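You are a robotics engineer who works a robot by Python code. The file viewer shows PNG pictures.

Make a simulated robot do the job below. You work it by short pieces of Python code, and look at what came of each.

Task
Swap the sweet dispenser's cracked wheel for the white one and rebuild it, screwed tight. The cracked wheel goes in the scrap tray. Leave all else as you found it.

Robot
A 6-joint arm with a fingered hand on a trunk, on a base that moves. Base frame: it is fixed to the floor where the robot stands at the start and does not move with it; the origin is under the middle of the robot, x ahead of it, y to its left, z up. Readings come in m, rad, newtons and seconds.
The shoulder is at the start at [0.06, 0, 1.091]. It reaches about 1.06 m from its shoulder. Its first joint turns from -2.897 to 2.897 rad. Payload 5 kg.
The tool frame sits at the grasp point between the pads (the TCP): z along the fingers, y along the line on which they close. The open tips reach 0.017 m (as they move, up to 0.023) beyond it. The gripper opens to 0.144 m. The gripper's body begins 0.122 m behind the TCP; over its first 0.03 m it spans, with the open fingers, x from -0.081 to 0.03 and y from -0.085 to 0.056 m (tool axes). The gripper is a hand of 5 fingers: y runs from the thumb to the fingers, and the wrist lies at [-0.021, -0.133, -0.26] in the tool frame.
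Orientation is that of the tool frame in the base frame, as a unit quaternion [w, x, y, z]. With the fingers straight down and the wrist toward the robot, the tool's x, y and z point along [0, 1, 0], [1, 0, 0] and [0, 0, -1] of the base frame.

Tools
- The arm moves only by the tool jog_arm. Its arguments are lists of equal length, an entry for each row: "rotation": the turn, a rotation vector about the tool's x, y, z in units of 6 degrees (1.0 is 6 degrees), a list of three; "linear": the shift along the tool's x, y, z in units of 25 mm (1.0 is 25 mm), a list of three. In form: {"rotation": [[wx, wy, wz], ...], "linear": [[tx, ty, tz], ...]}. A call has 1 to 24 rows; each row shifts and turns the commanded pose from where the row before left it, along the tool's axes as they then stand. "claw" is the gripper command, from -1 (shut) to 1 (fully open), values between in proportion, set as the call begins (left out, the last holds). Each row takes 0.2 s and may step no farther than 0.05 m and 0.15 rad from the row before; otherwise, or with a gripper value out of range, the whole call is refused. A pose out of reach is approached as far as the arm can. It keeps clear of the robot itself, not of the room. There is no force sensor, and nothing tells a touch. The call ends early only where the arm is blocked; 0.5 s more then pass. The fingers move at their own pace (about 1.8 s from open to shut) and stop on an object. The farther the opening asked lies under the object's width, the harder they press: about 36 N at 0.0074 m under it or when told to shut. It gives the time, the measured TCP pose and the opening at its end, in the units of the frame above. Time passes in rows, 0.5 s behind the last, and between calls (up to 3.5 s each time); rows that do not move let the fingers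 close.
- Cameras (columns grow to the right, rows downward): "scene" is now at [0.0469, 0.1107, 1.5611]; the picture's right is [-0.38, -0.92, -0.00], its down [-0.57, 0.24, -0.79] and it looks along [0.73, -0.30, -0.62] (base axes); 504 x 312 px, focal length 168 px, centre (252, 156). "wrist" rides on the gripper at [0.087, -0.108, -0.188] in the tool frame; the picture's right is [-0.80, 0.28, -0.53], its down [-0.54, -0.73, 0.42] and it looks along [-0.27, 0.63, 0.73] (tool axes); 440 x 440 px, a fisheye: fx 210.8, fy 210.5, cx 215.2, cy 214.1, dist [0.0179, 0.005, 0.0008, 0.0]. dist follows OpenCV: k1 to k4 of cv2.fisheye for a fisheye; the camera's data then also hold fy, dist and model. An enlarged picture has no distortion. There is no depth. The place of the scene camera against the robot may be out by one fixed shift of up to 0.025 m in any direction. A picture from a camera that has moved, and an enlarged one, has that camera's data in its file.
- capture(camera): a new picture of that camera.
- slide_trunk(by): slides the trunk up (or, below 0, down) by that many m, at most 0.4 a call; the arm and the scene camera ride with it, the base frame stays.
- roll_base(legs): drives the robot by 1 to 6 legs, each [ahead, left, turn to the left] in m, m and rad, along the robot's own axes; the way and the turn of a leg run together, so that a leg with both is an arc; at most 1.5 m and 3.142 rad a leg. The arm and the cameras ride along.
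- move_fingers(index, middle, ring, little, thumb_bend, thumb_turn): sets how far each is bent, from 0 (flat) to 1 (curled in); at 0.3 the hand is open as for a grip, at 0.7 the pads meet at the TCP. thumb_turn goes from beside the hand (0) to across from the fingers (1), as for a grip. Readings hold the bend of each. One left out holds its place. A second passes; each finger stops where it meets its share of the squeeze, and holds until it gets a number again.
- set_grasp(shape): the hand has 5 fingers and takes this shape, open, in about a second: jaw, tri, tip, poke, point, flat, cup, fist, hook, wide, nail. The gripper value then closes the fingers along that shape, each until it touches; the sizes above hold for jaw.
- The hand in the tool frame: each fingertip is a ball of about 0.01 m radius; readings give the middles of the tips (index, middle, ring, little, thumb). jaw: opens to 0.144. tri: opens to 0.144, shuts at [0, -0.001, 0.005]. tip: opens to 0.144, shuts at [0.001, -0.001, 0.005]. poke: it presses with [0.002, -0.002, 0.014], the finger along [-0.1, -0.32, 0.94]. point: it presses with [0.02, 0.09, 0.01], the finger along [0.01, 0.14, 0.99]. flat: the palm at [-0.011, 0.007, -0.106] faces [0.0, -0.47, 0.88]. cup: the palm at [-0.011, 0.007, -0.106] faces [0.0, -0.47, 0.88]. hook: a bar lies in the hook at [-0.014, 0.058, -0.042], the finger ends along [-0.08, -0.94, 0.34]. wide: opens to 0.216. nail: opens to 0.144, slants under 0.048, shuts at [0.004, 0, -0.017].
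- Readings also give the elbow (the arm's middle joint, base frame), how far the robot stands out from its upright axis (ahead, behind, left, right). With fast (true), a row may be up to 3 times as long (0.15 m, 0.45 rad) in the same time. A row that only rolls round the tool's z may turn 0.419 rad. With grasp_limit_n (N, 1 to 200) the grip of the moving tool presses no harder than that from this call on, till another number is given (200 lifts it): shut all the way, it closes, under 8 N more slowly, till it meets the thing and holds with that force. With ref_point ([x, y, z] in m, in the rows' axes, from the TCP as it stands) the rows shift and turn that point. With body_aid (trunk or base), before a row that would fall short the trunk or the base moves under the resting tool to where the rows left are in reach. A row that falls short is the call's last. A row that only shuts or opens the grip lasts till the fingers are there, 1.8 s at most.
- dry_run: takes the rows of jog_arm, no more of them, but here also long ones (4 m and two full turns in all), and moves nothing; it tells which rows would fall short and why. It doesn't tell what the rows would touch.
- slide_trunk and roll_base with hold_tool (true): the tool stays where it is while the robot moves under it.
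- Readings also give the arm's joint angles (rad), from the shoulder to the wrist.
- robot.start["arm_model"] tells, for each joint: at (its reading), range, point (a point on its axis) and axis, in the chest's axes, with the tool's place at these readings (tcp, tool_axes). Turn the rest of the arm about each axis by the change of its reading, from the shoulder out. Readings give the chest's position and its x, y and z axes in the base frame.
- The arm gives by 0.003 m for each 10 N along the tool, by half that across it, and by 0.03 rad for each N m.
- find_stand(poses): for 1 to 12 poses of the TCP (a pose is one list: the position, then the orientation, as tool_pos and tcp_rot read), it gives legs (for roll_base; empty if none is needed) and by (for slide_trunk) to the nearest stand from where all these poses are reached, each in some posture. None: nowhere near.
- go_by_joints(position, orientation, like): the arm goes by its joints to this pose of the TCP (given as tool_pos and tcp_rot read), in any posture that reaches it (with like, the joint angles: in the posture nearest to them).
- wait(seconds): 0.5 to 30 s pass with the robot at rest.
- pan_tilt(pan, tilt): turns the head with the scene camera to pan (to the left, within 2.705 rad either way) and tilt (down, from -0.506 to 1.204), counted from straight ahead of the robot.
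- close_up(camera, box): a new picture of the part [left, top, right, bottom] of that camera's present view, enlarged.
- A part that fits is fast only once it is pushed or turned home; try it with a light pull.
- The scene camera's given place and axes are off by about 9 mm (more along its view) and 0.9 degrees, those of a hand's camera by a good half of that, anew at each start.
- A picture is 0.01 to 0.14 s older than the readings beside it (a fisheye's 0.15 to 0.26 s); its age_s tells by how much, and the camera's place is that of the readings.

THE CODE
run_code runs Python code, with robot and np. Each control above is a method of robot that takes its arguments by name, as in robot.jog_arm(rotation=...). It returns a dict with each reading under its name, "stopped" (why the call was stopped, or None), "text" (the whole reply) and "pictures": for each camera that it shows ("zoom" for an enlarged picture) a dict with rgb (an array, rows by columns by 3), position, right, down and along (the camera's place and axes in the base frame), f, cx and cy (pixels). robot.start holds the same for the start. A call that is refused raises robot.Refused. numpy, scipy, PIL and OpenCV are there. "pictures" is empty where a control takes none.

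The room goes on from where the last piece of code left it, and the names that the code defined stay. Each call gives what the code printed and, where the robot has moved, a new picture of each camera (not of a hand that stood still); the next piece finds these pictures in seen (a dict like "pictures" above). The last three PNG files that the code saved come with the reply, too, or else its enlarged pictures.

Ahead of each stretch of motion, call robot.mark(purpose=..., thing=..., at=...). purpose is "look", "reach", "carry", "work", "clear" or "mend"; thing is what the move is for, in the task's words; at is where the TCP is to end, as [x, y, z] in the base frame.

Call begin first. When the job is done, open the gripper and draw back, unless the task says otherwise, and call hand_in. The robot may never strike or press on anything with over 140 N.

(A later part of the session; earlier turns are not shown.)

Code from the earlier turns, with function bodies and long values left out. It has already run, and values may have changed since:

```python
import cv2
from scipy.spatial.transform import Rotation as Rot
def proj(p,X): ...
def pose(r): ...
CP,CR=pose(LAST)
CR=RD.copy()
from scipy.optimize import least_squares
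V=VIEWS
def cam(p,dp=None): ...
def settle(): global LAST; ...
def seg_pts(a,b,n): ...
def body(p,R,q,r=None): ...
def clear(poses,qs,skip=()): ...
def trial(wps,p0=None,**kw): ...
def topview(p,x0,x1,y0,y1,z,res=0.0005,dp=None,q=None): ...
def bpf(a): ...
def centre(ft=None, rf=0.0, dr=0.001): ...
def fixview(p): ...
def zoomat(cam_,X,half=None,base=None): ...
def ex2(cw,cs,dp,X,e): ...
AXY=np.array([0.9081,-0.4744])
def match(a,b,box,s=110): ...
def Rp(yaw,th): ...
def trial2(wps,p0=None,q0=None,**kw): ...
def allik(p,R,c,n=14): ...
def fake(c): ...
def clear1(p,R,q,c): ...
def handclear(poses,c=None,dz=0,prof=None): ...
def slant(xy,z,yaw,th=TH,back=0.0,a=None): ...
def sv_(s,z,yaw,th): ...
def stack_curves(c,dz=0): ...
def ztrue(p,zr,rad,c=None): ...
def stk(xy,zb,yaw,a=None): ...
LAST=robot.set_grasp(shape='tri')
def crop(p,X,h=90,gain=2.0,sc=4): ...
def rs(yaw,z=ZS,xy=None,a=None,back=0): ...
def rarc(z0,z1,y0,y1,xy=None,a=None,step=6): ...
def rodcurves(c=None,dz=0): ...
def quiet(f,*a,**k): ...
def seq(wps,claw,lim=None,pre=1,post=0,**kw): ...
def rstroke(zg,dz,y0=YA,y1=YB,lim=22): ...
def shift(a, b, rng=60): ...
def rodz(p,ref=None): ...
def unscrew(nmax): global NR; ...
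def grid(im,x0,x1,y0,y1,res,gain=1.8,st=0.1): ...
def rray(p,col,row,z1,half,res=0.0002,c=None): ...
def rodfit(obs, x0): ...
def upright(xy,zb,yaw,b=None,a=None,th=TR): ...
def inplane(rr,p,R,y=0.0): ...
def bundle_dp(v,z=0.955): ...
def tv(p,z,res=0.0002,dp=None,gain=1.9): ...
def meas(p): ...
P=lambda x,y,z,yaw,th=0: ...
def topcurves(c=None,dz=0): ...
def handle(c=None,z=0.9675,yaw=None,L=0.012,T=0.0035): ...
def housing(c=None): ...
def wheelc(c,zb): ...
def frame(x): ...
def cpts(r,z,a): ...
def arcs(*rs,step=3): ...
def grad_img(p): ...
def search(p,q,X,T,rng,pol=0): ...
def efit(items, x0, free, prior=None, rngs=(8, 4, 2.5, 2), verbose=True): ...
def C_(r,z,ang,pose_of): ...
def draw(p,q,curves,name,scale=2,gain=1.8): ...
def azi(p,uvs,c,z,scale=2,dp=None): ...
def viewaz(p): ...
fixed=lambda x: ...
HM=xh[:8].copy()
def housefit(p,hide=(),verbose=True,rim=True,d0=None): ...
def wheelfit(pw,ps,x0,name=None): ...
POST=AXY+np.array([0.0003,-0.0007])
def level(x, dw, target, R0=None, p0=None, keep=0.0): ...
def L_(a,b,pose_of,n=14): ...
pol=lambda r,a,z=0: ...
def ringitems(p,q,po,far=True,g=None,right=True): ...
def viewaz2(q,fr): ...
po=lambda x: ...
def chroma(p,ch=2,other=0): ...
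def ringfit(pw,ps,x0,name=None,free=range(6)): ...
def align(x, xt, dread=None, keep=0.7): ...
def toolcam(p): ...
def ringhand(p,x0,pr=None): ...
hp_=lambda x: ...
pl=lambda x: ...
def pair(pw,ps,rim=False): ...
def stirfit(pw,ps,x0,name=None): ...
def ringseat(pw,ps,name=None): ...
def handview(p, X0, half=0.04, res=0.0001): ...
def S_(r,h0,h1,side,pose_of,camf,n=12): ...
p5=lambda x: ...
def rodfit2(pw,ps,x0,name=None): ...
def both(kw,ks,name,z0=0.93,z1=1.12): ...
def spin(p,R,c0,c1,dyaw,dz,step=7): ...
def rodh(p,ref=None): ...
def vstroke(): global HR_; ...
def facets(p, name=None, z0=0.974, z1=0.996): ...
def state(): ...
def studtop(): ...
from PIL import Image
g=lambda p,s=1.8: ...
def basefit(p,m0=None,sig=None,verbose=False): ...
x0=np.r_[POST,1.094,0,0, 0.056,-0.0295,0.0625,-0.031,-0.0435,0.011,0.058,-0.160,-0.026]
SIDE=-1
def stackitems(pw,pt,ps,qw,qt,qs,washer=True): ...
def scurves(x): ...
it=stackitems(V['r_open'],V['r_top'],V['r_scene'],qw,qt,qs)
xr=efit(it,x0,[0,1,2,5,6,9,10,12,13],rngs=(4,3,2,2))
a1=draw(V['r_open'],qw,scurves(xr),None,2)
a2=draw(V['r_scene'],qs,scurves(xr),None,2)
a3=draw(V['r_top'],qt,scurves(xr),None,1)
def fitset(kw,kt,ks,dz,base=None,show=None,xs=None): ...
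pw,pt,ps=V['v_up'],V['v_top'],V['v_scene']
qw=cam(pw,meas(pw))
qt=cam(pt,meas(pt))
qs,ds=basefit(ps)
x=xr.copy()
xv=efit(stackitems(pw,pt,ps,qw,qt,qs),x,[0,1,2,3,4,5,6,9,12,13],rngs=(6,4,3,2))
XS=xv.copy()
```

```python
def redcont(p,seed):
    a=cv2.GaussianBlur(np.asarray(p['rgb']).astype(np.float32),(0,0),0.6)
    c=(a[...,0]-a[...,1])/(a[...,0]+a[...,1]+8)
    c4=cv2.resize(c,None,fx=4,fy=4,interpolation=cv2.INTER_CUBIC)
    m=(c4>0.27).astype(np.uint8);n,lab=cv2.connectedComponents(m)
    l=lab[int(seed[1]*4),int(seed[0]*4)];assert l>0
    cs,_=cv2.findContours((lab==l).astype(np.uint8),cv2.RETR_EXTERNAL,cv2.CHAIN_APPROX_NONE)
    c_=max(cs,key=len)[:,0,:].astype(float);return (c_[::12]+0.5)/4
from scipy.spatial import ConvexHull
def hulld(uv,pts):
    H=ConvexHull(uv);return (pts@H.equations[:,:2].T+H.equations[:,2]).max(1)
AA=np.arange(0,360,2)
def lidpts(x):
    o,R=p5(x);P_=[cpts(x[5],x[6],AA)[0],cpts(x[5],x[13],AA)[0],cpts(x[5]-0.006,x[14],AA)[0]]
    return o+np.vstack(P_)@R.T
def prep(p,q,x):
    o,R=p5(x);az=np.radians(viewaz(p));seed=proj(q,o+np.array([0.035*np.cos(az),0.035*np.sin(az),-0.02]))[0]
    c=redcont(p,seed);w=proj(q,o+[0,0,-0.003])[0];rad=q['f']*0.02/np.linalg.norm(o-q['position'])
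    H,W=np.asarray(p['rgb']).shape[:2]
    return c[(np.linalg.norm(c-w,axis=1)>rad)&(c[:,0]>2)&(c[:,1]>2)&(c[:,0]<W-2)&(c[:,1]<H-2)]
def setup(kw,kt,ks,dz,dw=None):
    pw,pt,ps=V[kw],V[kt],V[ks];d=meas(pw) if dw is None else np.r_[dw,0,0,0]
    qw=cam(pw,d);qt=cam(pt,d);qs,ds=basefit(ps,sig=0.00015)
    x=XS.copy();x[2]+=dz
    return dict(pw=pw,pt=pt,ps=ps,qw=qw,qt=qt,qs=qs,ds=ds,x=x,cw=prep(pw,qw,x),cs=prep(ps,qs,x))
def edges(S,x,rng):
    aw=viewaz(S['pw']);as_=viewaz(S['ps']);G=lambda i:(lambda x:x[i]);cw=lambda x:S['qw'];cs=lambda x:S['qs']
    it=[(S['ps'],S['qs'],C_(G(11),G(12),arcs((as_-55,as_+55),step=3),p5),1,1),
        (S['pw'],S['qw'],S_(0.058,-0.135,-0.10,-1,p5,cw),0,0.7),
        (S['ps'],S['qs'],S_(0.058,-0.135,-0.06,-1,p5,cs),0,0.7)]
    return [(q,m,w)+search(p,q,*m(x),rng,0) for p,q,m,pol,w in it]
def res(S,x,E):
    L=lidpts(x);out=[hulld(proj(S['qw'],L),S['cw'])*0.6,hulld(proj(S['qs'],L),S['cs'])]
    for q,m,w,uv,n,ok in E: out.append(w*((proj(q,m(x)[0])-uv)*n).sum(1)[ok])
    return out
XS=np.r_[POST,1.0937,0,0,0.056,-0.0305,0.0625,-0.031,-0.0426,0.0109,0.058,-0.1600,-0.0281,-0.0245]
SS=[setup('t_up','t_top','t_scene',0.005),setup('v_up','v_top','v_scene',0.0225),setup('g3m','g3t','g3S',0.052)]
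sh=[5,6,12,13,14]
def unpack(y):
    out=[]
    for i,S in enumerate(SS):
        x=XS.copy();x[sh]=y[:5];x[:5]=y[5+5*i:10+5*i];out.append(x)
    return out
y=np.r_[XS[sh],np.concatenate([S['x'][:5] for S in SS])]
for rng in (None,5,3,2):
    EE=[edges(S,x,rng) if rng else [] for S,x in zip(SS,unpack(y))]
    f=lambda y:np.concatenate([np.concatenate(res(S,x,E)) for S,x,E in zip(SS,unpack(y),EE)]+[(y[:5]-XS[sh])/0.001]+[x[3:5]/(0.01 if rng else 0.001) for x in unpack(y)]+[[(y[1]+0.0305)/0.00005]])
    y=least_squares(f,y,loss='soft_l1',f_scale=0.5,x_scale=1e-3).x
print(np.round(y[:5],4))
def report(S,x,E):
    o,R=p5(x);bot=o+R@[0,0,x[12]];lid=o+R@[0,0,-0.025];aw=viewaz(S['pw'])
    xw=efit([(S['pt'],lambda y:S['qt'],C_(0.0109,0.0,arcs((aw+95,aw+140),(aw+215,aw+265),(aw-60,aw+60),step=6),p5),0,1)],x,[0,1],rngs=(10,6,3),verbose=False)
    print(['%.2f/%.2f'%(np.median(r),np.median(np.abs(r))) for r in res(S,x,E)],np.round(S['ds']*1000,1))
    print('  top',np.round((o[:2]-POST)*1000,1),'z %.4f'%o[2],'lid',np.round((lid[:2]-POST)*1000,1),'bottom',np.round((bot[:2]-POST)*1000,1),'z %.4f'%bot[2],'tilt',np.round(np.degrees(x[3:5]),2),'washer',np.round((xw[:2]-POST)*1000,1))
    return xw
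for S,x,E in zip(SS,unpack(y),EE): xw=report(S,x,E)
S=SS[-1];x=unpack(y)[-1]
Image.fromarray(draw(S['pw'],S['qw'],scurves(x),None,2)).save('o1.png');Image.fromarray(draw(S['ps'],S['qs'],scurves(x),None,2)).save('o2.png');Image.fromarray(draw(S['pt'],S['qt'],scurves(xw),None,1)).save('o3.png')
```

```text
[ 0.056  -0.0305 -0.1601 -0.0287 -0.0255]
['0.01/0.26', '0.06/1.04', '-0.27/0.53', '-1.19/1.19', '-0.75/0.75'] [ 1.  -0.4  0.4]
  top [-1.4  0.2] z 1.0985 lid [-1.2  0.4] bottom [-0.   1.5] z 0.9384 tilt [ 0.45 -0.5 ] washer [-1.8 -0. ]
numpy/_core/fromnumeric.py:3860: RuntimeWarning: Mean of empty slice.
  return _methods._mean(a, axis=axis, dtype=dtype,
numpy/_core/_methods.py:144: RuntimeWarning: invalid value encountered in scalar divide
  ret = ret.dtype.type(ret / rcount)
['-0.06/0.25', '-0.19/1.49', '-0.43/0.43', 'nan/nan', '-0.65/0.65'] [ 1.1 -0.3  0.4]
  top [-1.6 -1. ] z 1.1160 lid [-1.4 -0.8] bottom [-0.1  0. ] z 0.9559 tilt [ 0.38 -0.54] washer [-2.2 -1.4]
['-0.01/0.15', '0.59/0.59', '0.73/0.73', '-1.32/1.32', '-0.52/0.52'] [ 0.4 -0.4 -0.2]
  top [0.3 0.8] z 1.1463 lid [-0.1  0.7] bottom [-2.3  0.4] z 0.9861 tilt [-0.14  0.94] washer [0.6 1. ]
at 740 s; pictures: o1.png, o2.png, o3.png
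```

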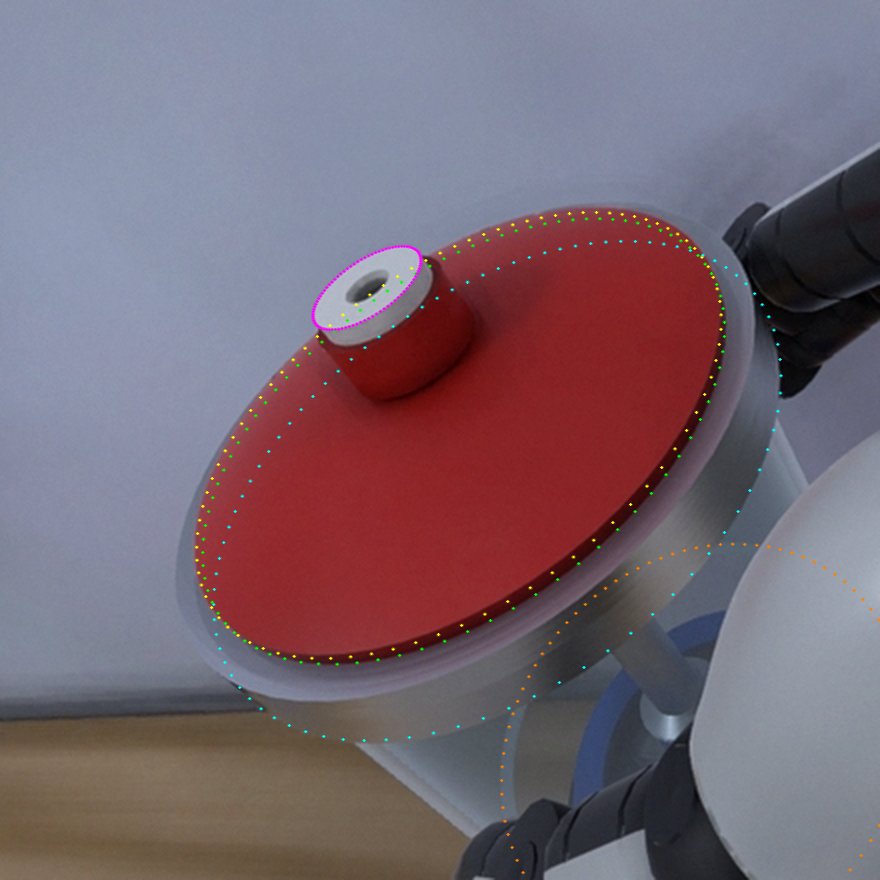

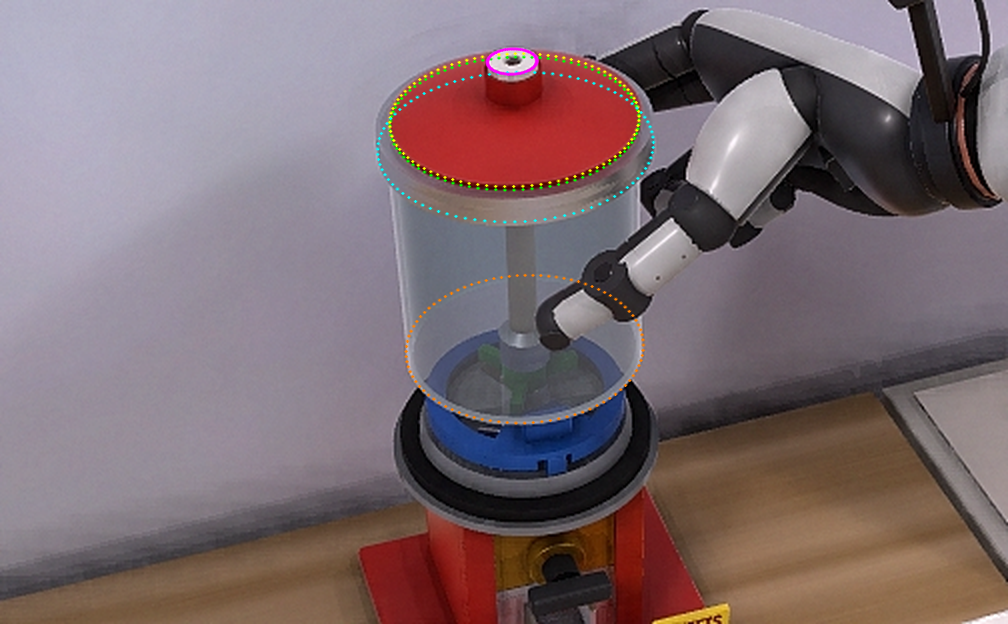

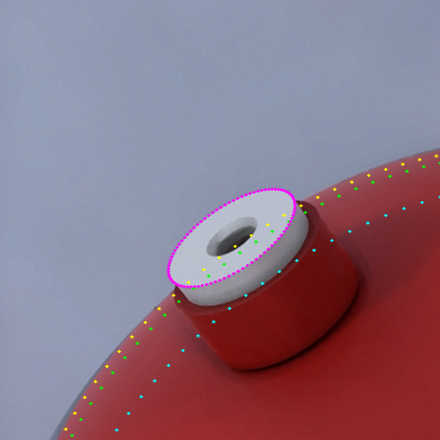

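```python
def latprof(p,q,z0,z1,half=0.075,res=0.0001,c=POST):
    d=np.r_[c,0]-q['position'];d[2]=0;d/=np.linalg.norm(d);e=np.array([d[1],-d[0],0])  # e = picture right
    u=np.arange(-half,half+res/2,res);z=np.arange(z1,z0,-res)
    X=np.r_[c,0]+u[None,:,None]*e+z[:,None,None]*np.array([0,0,1.])
    uv=proj(q,X.reshape(-1,3)).reshape(len(z),len(u),2)-0.5
    im=cv2.remap(np.asarray(p['rgb']),uv[...,0].astype(np.float32),uv[...,1].astype(np.float32),cv2.INTER_CUBIC)
    return im,u,z,e
V['g3r']=zoomat('wrist',np.r_[POST,1.0],36)
ims=[]
for k,q in [('g3m',SS[2]['qw']),('g3S',SS[2]['qs'])]:
    im,u,z,e=latprof(V[k],q,0.92,1.16,res=0.00025);print(k,e)
    im=np.clip(im*2.0,0,255).astype(np.uint8);im[::4,len(u)//2]=(0,255,0);ims.append(im)
Image.fromarray(np.hstack(ims)).save('o1.png')
im,u,z,e=latprof(V['g3r'],cam(V['g3r'],meas(V['g3r'])),0.97,1.04,half=0.025,res=0.0001)
im=np.clip(im*2.4,0,255).astype(np.uint8);im[::4,len(u)//2]=(0,255,0)
im2,u,z,e=latprof(V['g3t'],cam(V['g3t'],meas(V['g3t'])),1.10,1.17,half=0.025,res=0.0001)
im2=np.clip(im2*2.0,0,255).astype(np.uint8);im2[::4,len(u)//2]=(0,255,0)
Image.fromarray(np.hstack([im,im2[:len(im)]])).save('o2.png')
print(basefit(V['r_base'],sig=0.0005,verbose=True)[1],meas(V['r_base']))
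```

```text
g3m [ 0.6359 -0.7718  0.    ]
g3S [-0.3188 -0.9478  0.    ]
Traceback (most recent call last):
  File "code176", line 18, in <module>
    Image.fromarray(np.hstack([im,im2[:len(im)]])).save('o2.png')
                    ~~~~~~~~~^^^^^^^^^^^^^^^^^^^^
ValueError: all the input array dimensions except for the concatenation axis must match exactly, but along dimension 0, the array at index 0 has size 701 and the array at index 1 has size 700
at 740 s; pictures: o1.png
```

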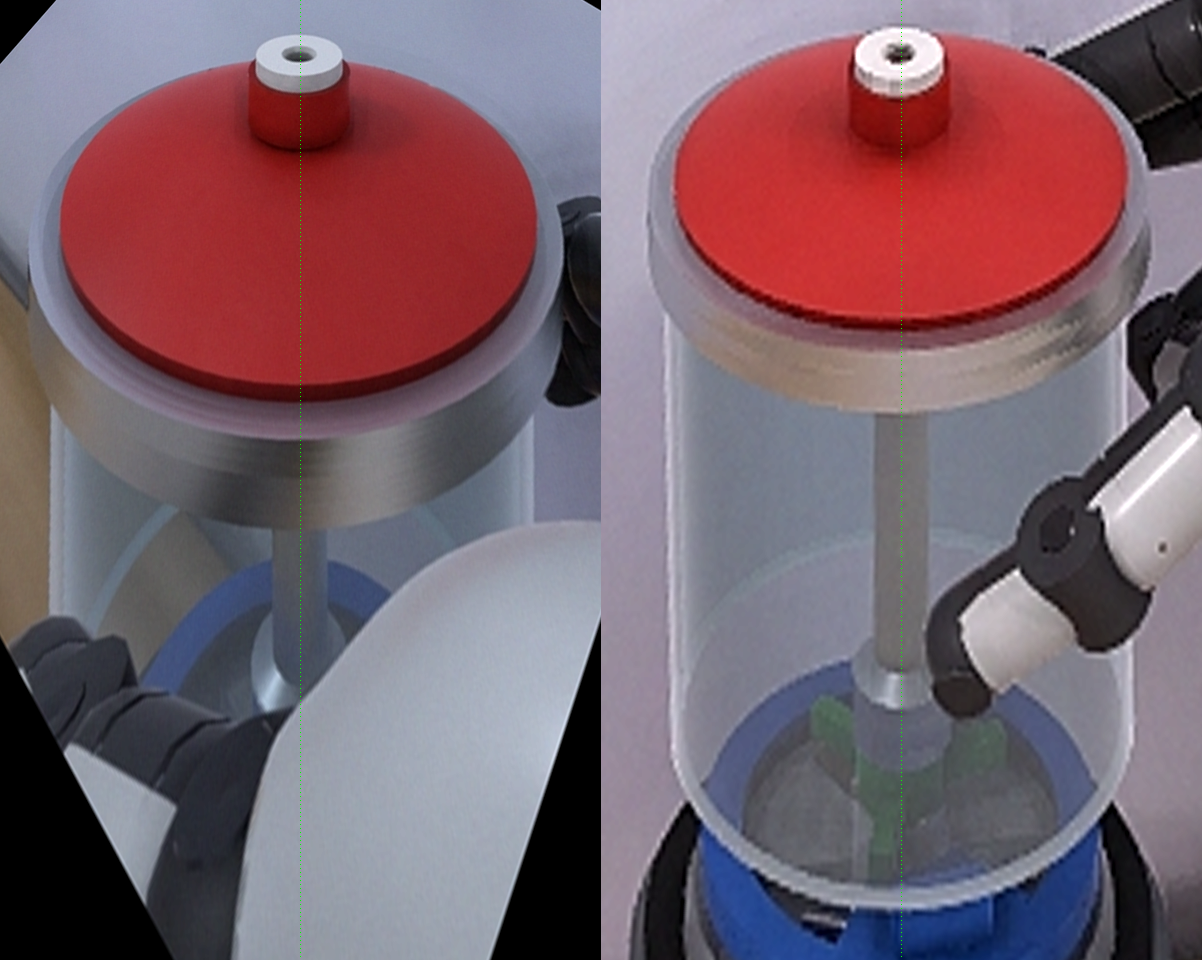

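```python
print('rot err deg',np.round(np.degrees(Rot.from_matrix(pose(LAST)[1]@CR.T).as_rotvec()),2))
rows=[]
for S in SS:
    ims=[]
    for p,q in [(S['pw'],S['qw']),(S['ps'],S['qs'])]:
        im,u,z,e=latprof(p,q,0.88,1.16,res=0.00025)
        im=np.clip(im*2.0,0,255).astype(np.uint8);im[::4,len(u)//2]=(0,255,0);ims.append(im)
    rows.append(np.hstack(ims))
    print(np.round(np.degrees(Rot.from_matrix(S['pw']['meas'][1]@S['pw']['CR'].T).as_rotvec()),2))
Image.fromarray(rows[1]).save('o1.png');Image.fromarray(rows[2]).save('o2.png')
def edgeat(p,q,z0,z1,u0,w=0.003,sign=0):
    im,u,z,e=latprof(p,q,z0,z1,res=0.0001)
    pr=cv2.GaussianBlur(im.astype(np.float32).mean(0)[None],(0,0),2)[0];D=np.gradient(pr,axis=0);gm=np.linalg.norm(D,axis=1)
    if sign: gm=gm*(np.sign(D.sum(1))==sign)
    m=np.abs(u-u0)<w;return round(u[m][gm[m].argmax()]*1000,1)
for S,dz in zip(SS,(0.005,0.0225,0.052)):
    print('wrist tube L',[edgeat(S['pw'],S['qw'],z+dz,z+dz+0.008,-0.0615,sign=1) for z in (0.992,0.975,0.96)],'R',[edgeat(S['pw'],S['qw'],z+dz,z+dz+0.008,0.0595) for z in (0.992,0.982)],
      'ring',edgeat(S['pw'],S['qw'],1.035+dz,1.045+dz,-0.067),edgeat(S['pw'],S['qw'],1.046+dz,1.052+dz,0.066),
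      'boss',edgeat(S['pt'],S['qt'],1.079+dz,1.086+dz,-0.0127),edgeat(S['pt'],S['qt'],1.079+dz,1.086+dz,0.0127))
```

```text
rot err deg [0.03 0.19 0.1 ]
[-0.07 -0.05 -0.24]
[-0.04  0.08 -0.17]
[0.03 0.19 0.1 ]
wrist tube L [np.float64(-62.3), np.float64(-62.2), np.float64(-62.1)] R [np.float64(58.1), np.float64(58.2)] ring -68.7 65.1 boss -14.1 11.6
wrist tube L [np.float64(-62.4), np.float64(-62.4), np.float64(-62.5)] R [np.float64(58.9), np.float64(58.9)] ring -68.3 66.0 boss -13.1 12.5
wrist tube L [np.float64(-62.5), np.float64(-62.6), np.float64(-62.8)] R [np.float64(58.3), np.float64(58.3)] ring -67.6 65.6 boss -13.1 12.2
at 740 s; pictures: o1.png, o2.png
```

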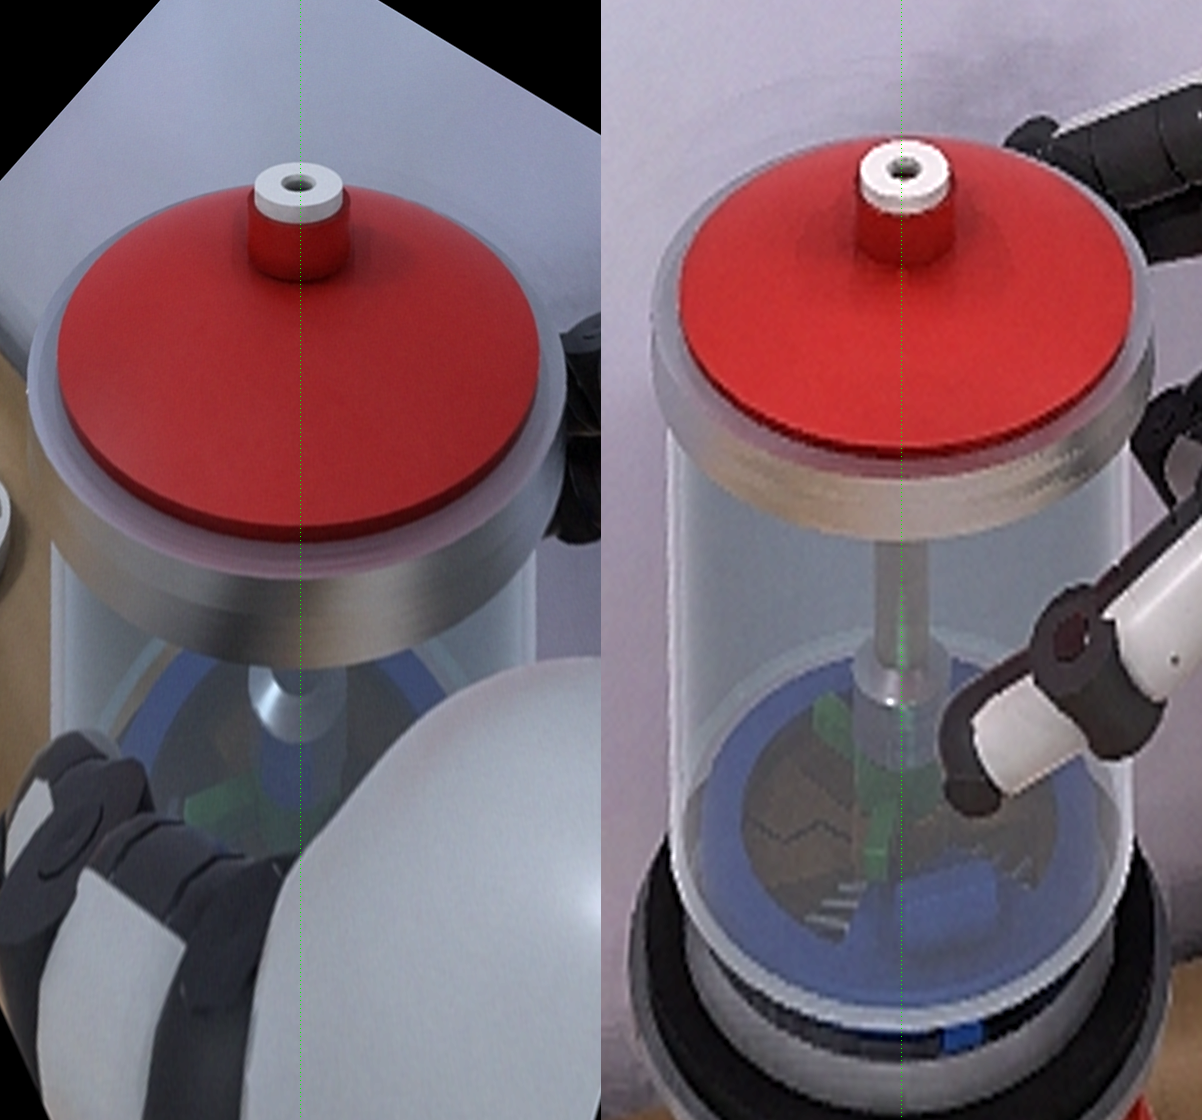

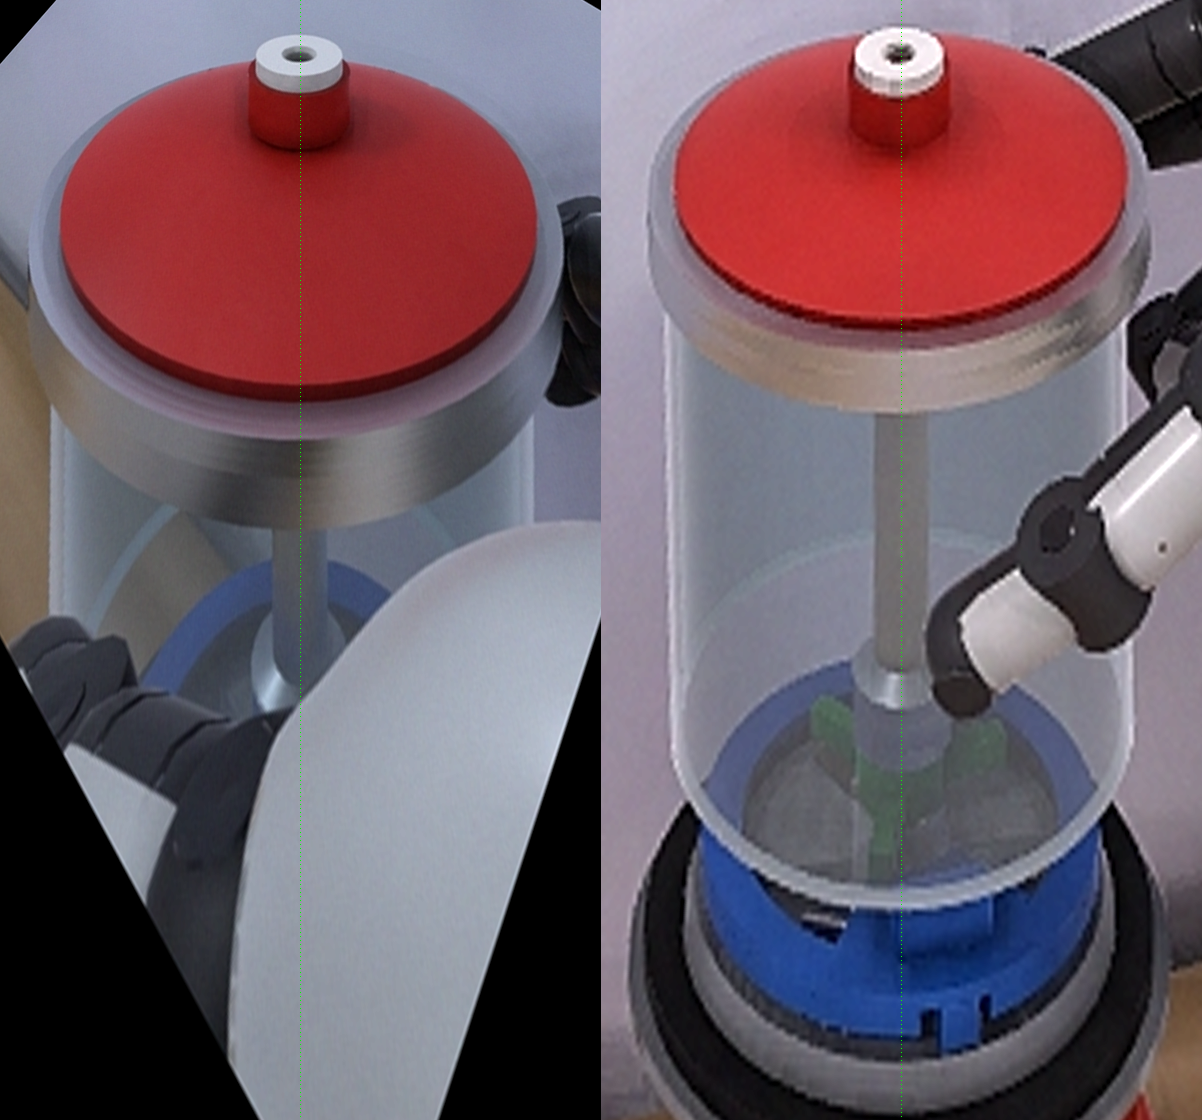

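```python
def turned(p,R,c,rv):
    Q=Rot.from_rotvec(np.radians(rv)).as_matrix();return c+Q@(p-c),Q@R
c=np.r_[POST,1.125]
p1,R1=turned(CP,CR,c,[0,-0.6,0]);p1=p1+[-0.0002,-0.0006,0]
wp=[(p1+[0,0,-0.006],R1,0.004),(p1+[0,0,-0.022],R1,0.003)]
r=seq(wp,-1,lim=20,pre=0);settle()
def stacklook(tag,dz):
    b=np.r_[POST,0.9315+dz]
    V[tag+'m']=zoomat('wrist',b+[0,0,0.12],80);V[tag+'t']=zoomat('wrist',b+[0,0,0.16],30);V[tag+'S']=zoomat('scene',np.r_[AXY,1.02+dz/3],42)
    qs,ds=basefit(V[tag+'S'],sig=0.00015);qw=cam(V[tag+'m'],meas(V[tag+'m']));qt=cam(V[tag+'t'],meas(V[tag+'t']))
    ims=[]
    for p,q in [(V[tag+'m'],qw),(V[tag+'S'],qs)]:
        im,u,z,e=latprof(p,q,0.87,1.14,res=0.00025)
        im=np.clip(im*2.0,0,255).astype(np.uint8);im[::4,len(u)//2]=(0,255,0);ims.append(im)
    Image.fromarray(np.hstack(ims)).save('o1.png');Image.fromarray(g(V[tag+'t'],2)).resize((880,880),Image.LANCZOS).save('o2.png')
    print('tube',edgeat(V[tag+'m'],qw,0.988+dz,0.998+dz,-0.0615,sign=1),edgeat(V[tag+'m'],qw,0.988+dz,0.998+dz,0.0595),'boss w',edgeat(V[tag+'t'],qt,1.079+dz,1.086+dz,-0.0127),edgeat(V[tag+'t'],qt,1.079+dz,1.086+dz,0.0127),
      'washer s',edgeat(V[tag+'S'],qs,1.089+dz,1.095+dz,-0.011),edgeat(V[tag+'S'],qs,1.089+dz,1.095+dz,0.011),'err',np.round(meas(V[tag+'m'])[:3]*1000,1))
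stacklook('g4',0.030)
```

```text
t 741.4 w 0.1168 err mm [-0.1 -0.3 -0.8] tips [ 12.1  66.  -12.9  63.1   0.1 -64.9] None
tube -61.1 60.3 boss w -12.6 12.9 washer s -10.6 11.2 err [-0.1 -0.3 -0.8]
at 742 s; pictures: scene, wrist, o1.png, o2.png
```

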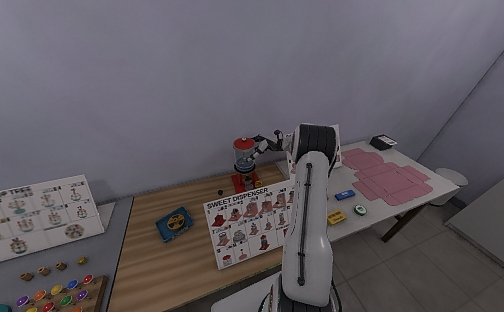

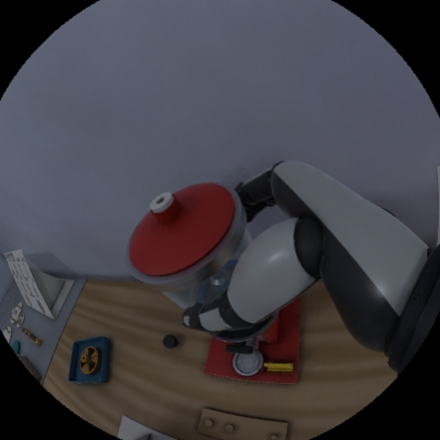

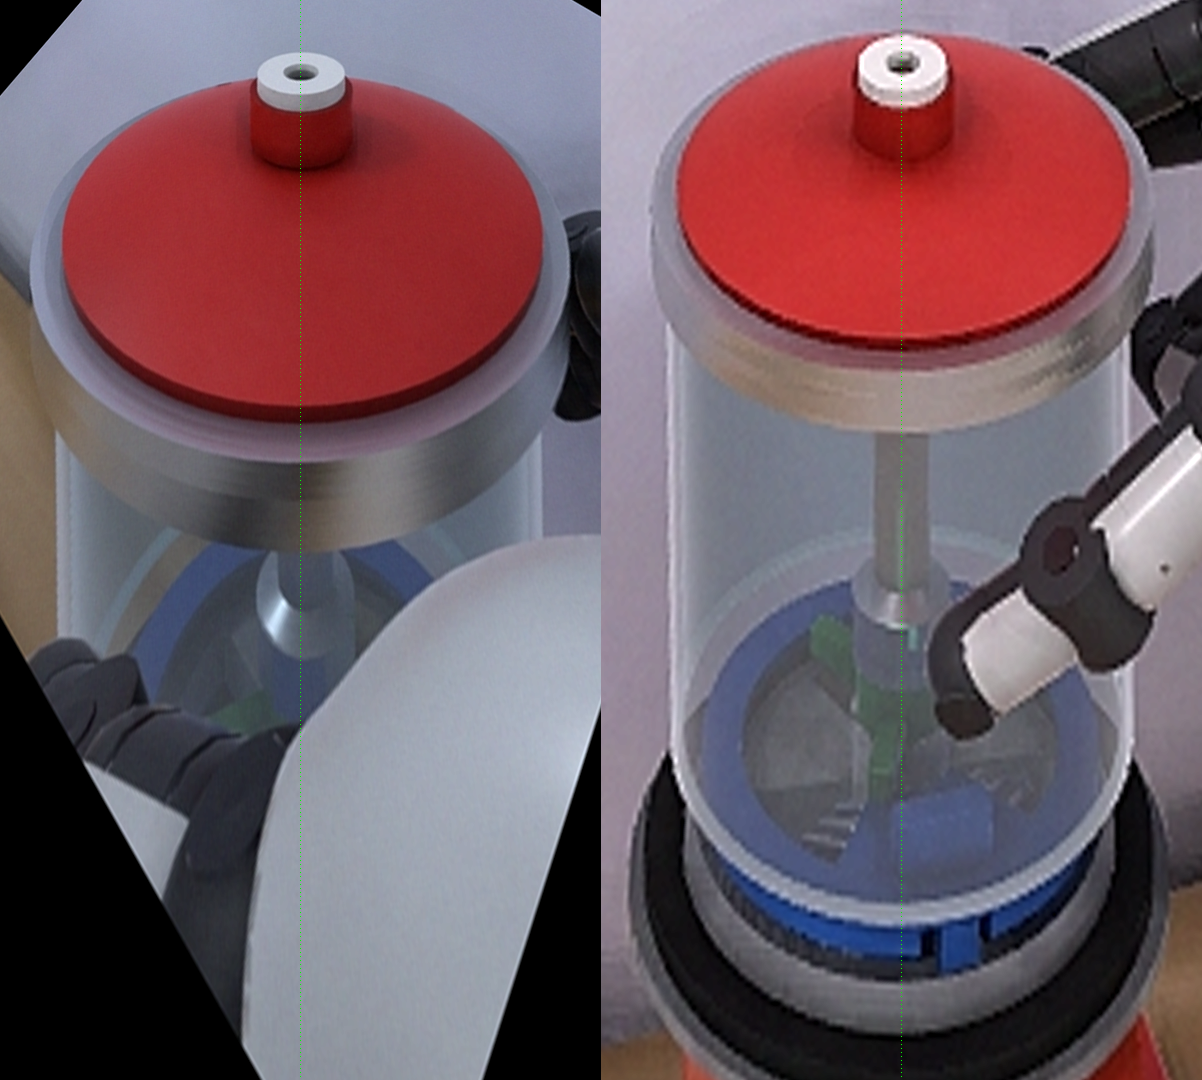

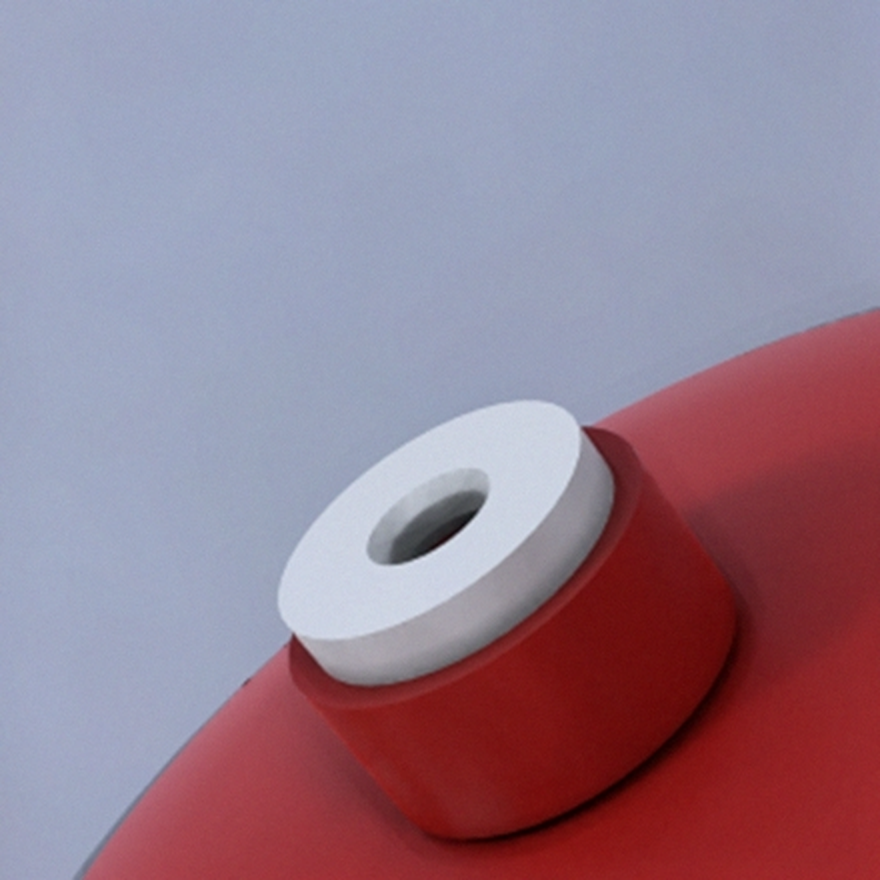

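```python
wp=[(CP+[0.0006,0,-0.006],CR,0.003),(CP+[0.0006,0,-0.022],CR,0.003)]
r=seq(wp,-1,lim=20,pre=0);settle()
stacklook('g5',0.008)
```

```text
t 744.1 w 0.1167 err mm [1.6 0.2 0.6] tips [ 11.8  66.1 -12.8  62.9  -0.1 -65.3] None
tube -58.9 60.7 boss w -11.9 13.5 washer s -11.4 10.5 err [1.7 0.2 0.7]
at 745 s; pictures: scene, wrist, o1.png, o2.png
```

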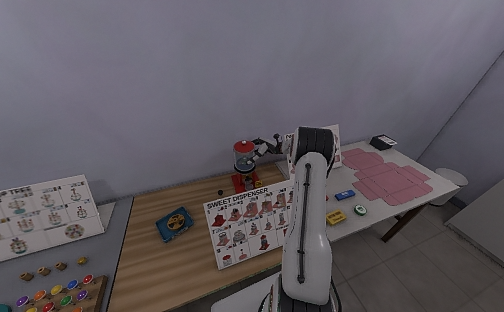

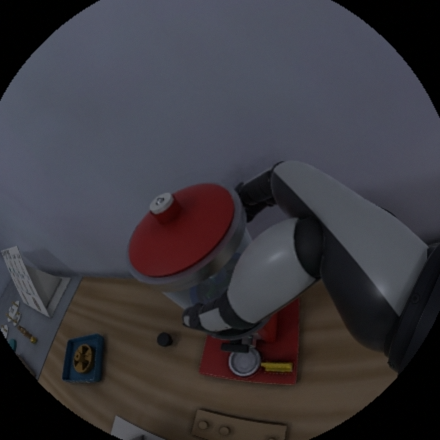

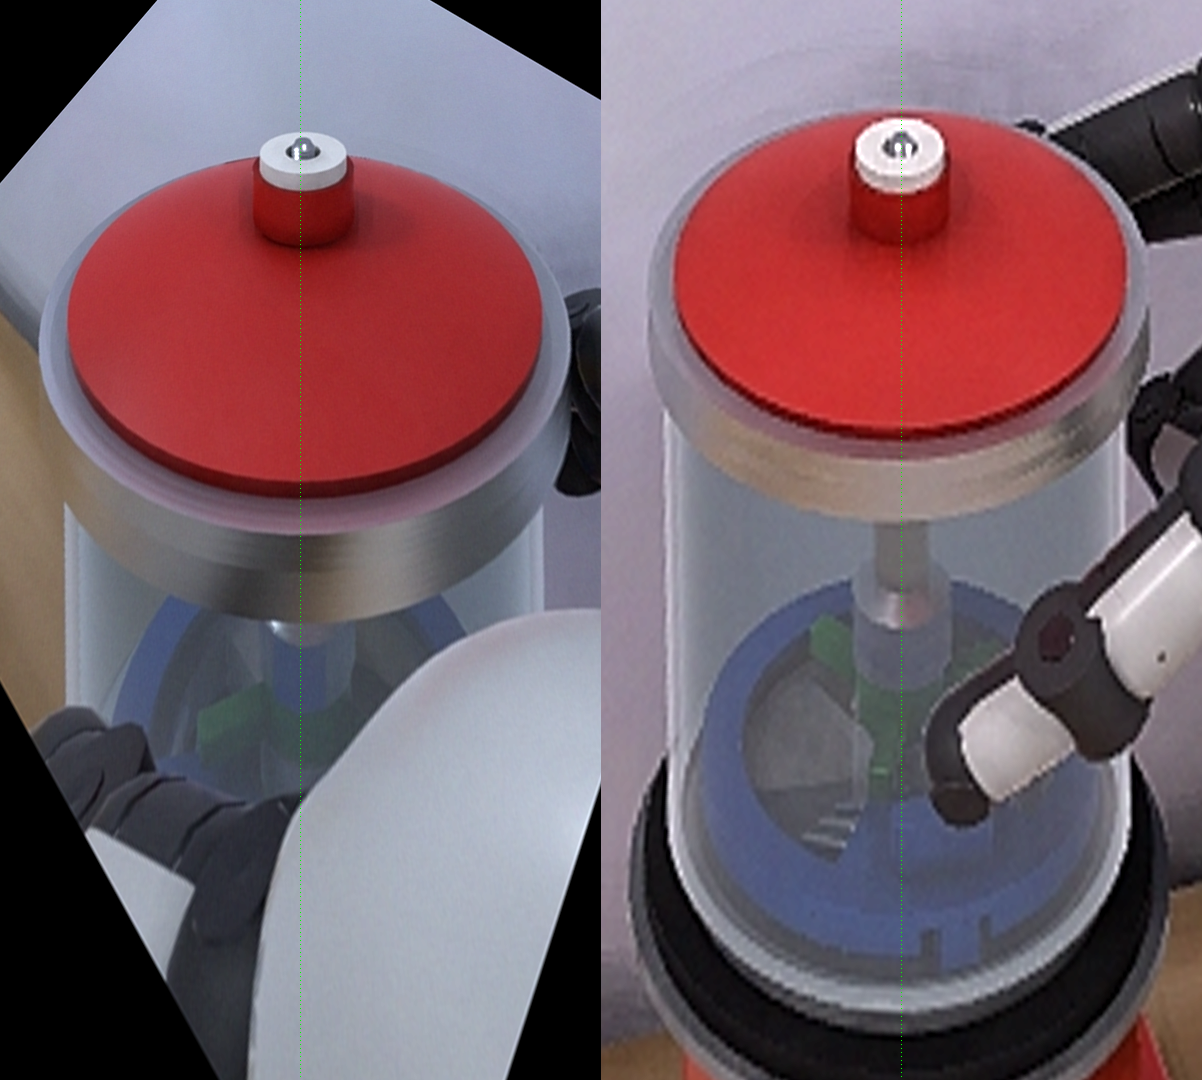

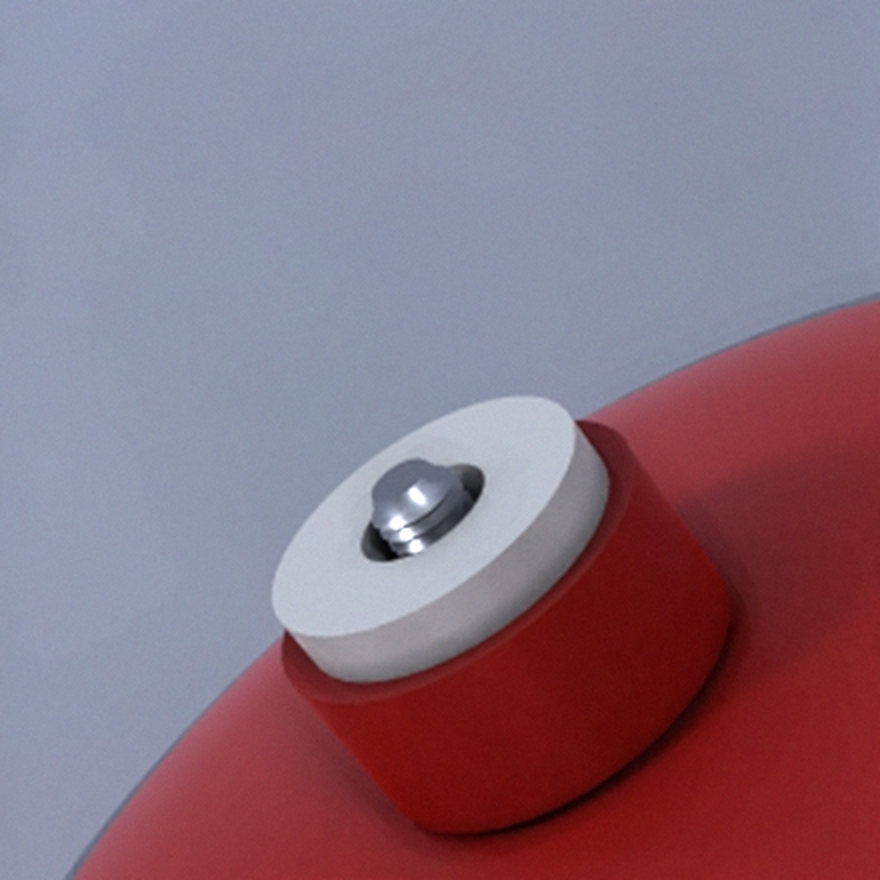

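```python
wp=[(CP+[-0.0004,0,-0.0095],CR,0.0025)]
r=seq(wp,-1,lim=20,pre=0);settle()
stacklook('g6',0.0)
qs,ds=basefit(V['r_scene'],sig=0.00015);q2,d2=basefit(V['g6S'],sig=0.00015);print(ds,d2)
ims=[]
for p,q in [(V['r_scene'],qs),(V['g6S'],q2)]:
    im,u,z,e=latprof(p,q,0.87,1.14,res=0.00025)
    im=np.clip(im*2.0,0,255).astype(np.uint8);im[::40,::6]=(0,255,0);ims.append(im)
Image.fromarray(np.hstack(ims)).save('o3.png')
```

```text
t 745.8 w 0.1167 err mm [0.5 0.2 0.4] tips [ 11.8  66.  -13.   63.   -0.1 -64.9] None
tube -60.6 60.1 boss w -12.6 12.9 washer s -10.1 11.7 err [0.4 0.2 0.4]
[0.0011 0.0006 0.0004] [ 0.0003 -0.0004  0.0004]
at 746 s; pictures: scene, wrist, o1.png, o2.png, o3.png
```

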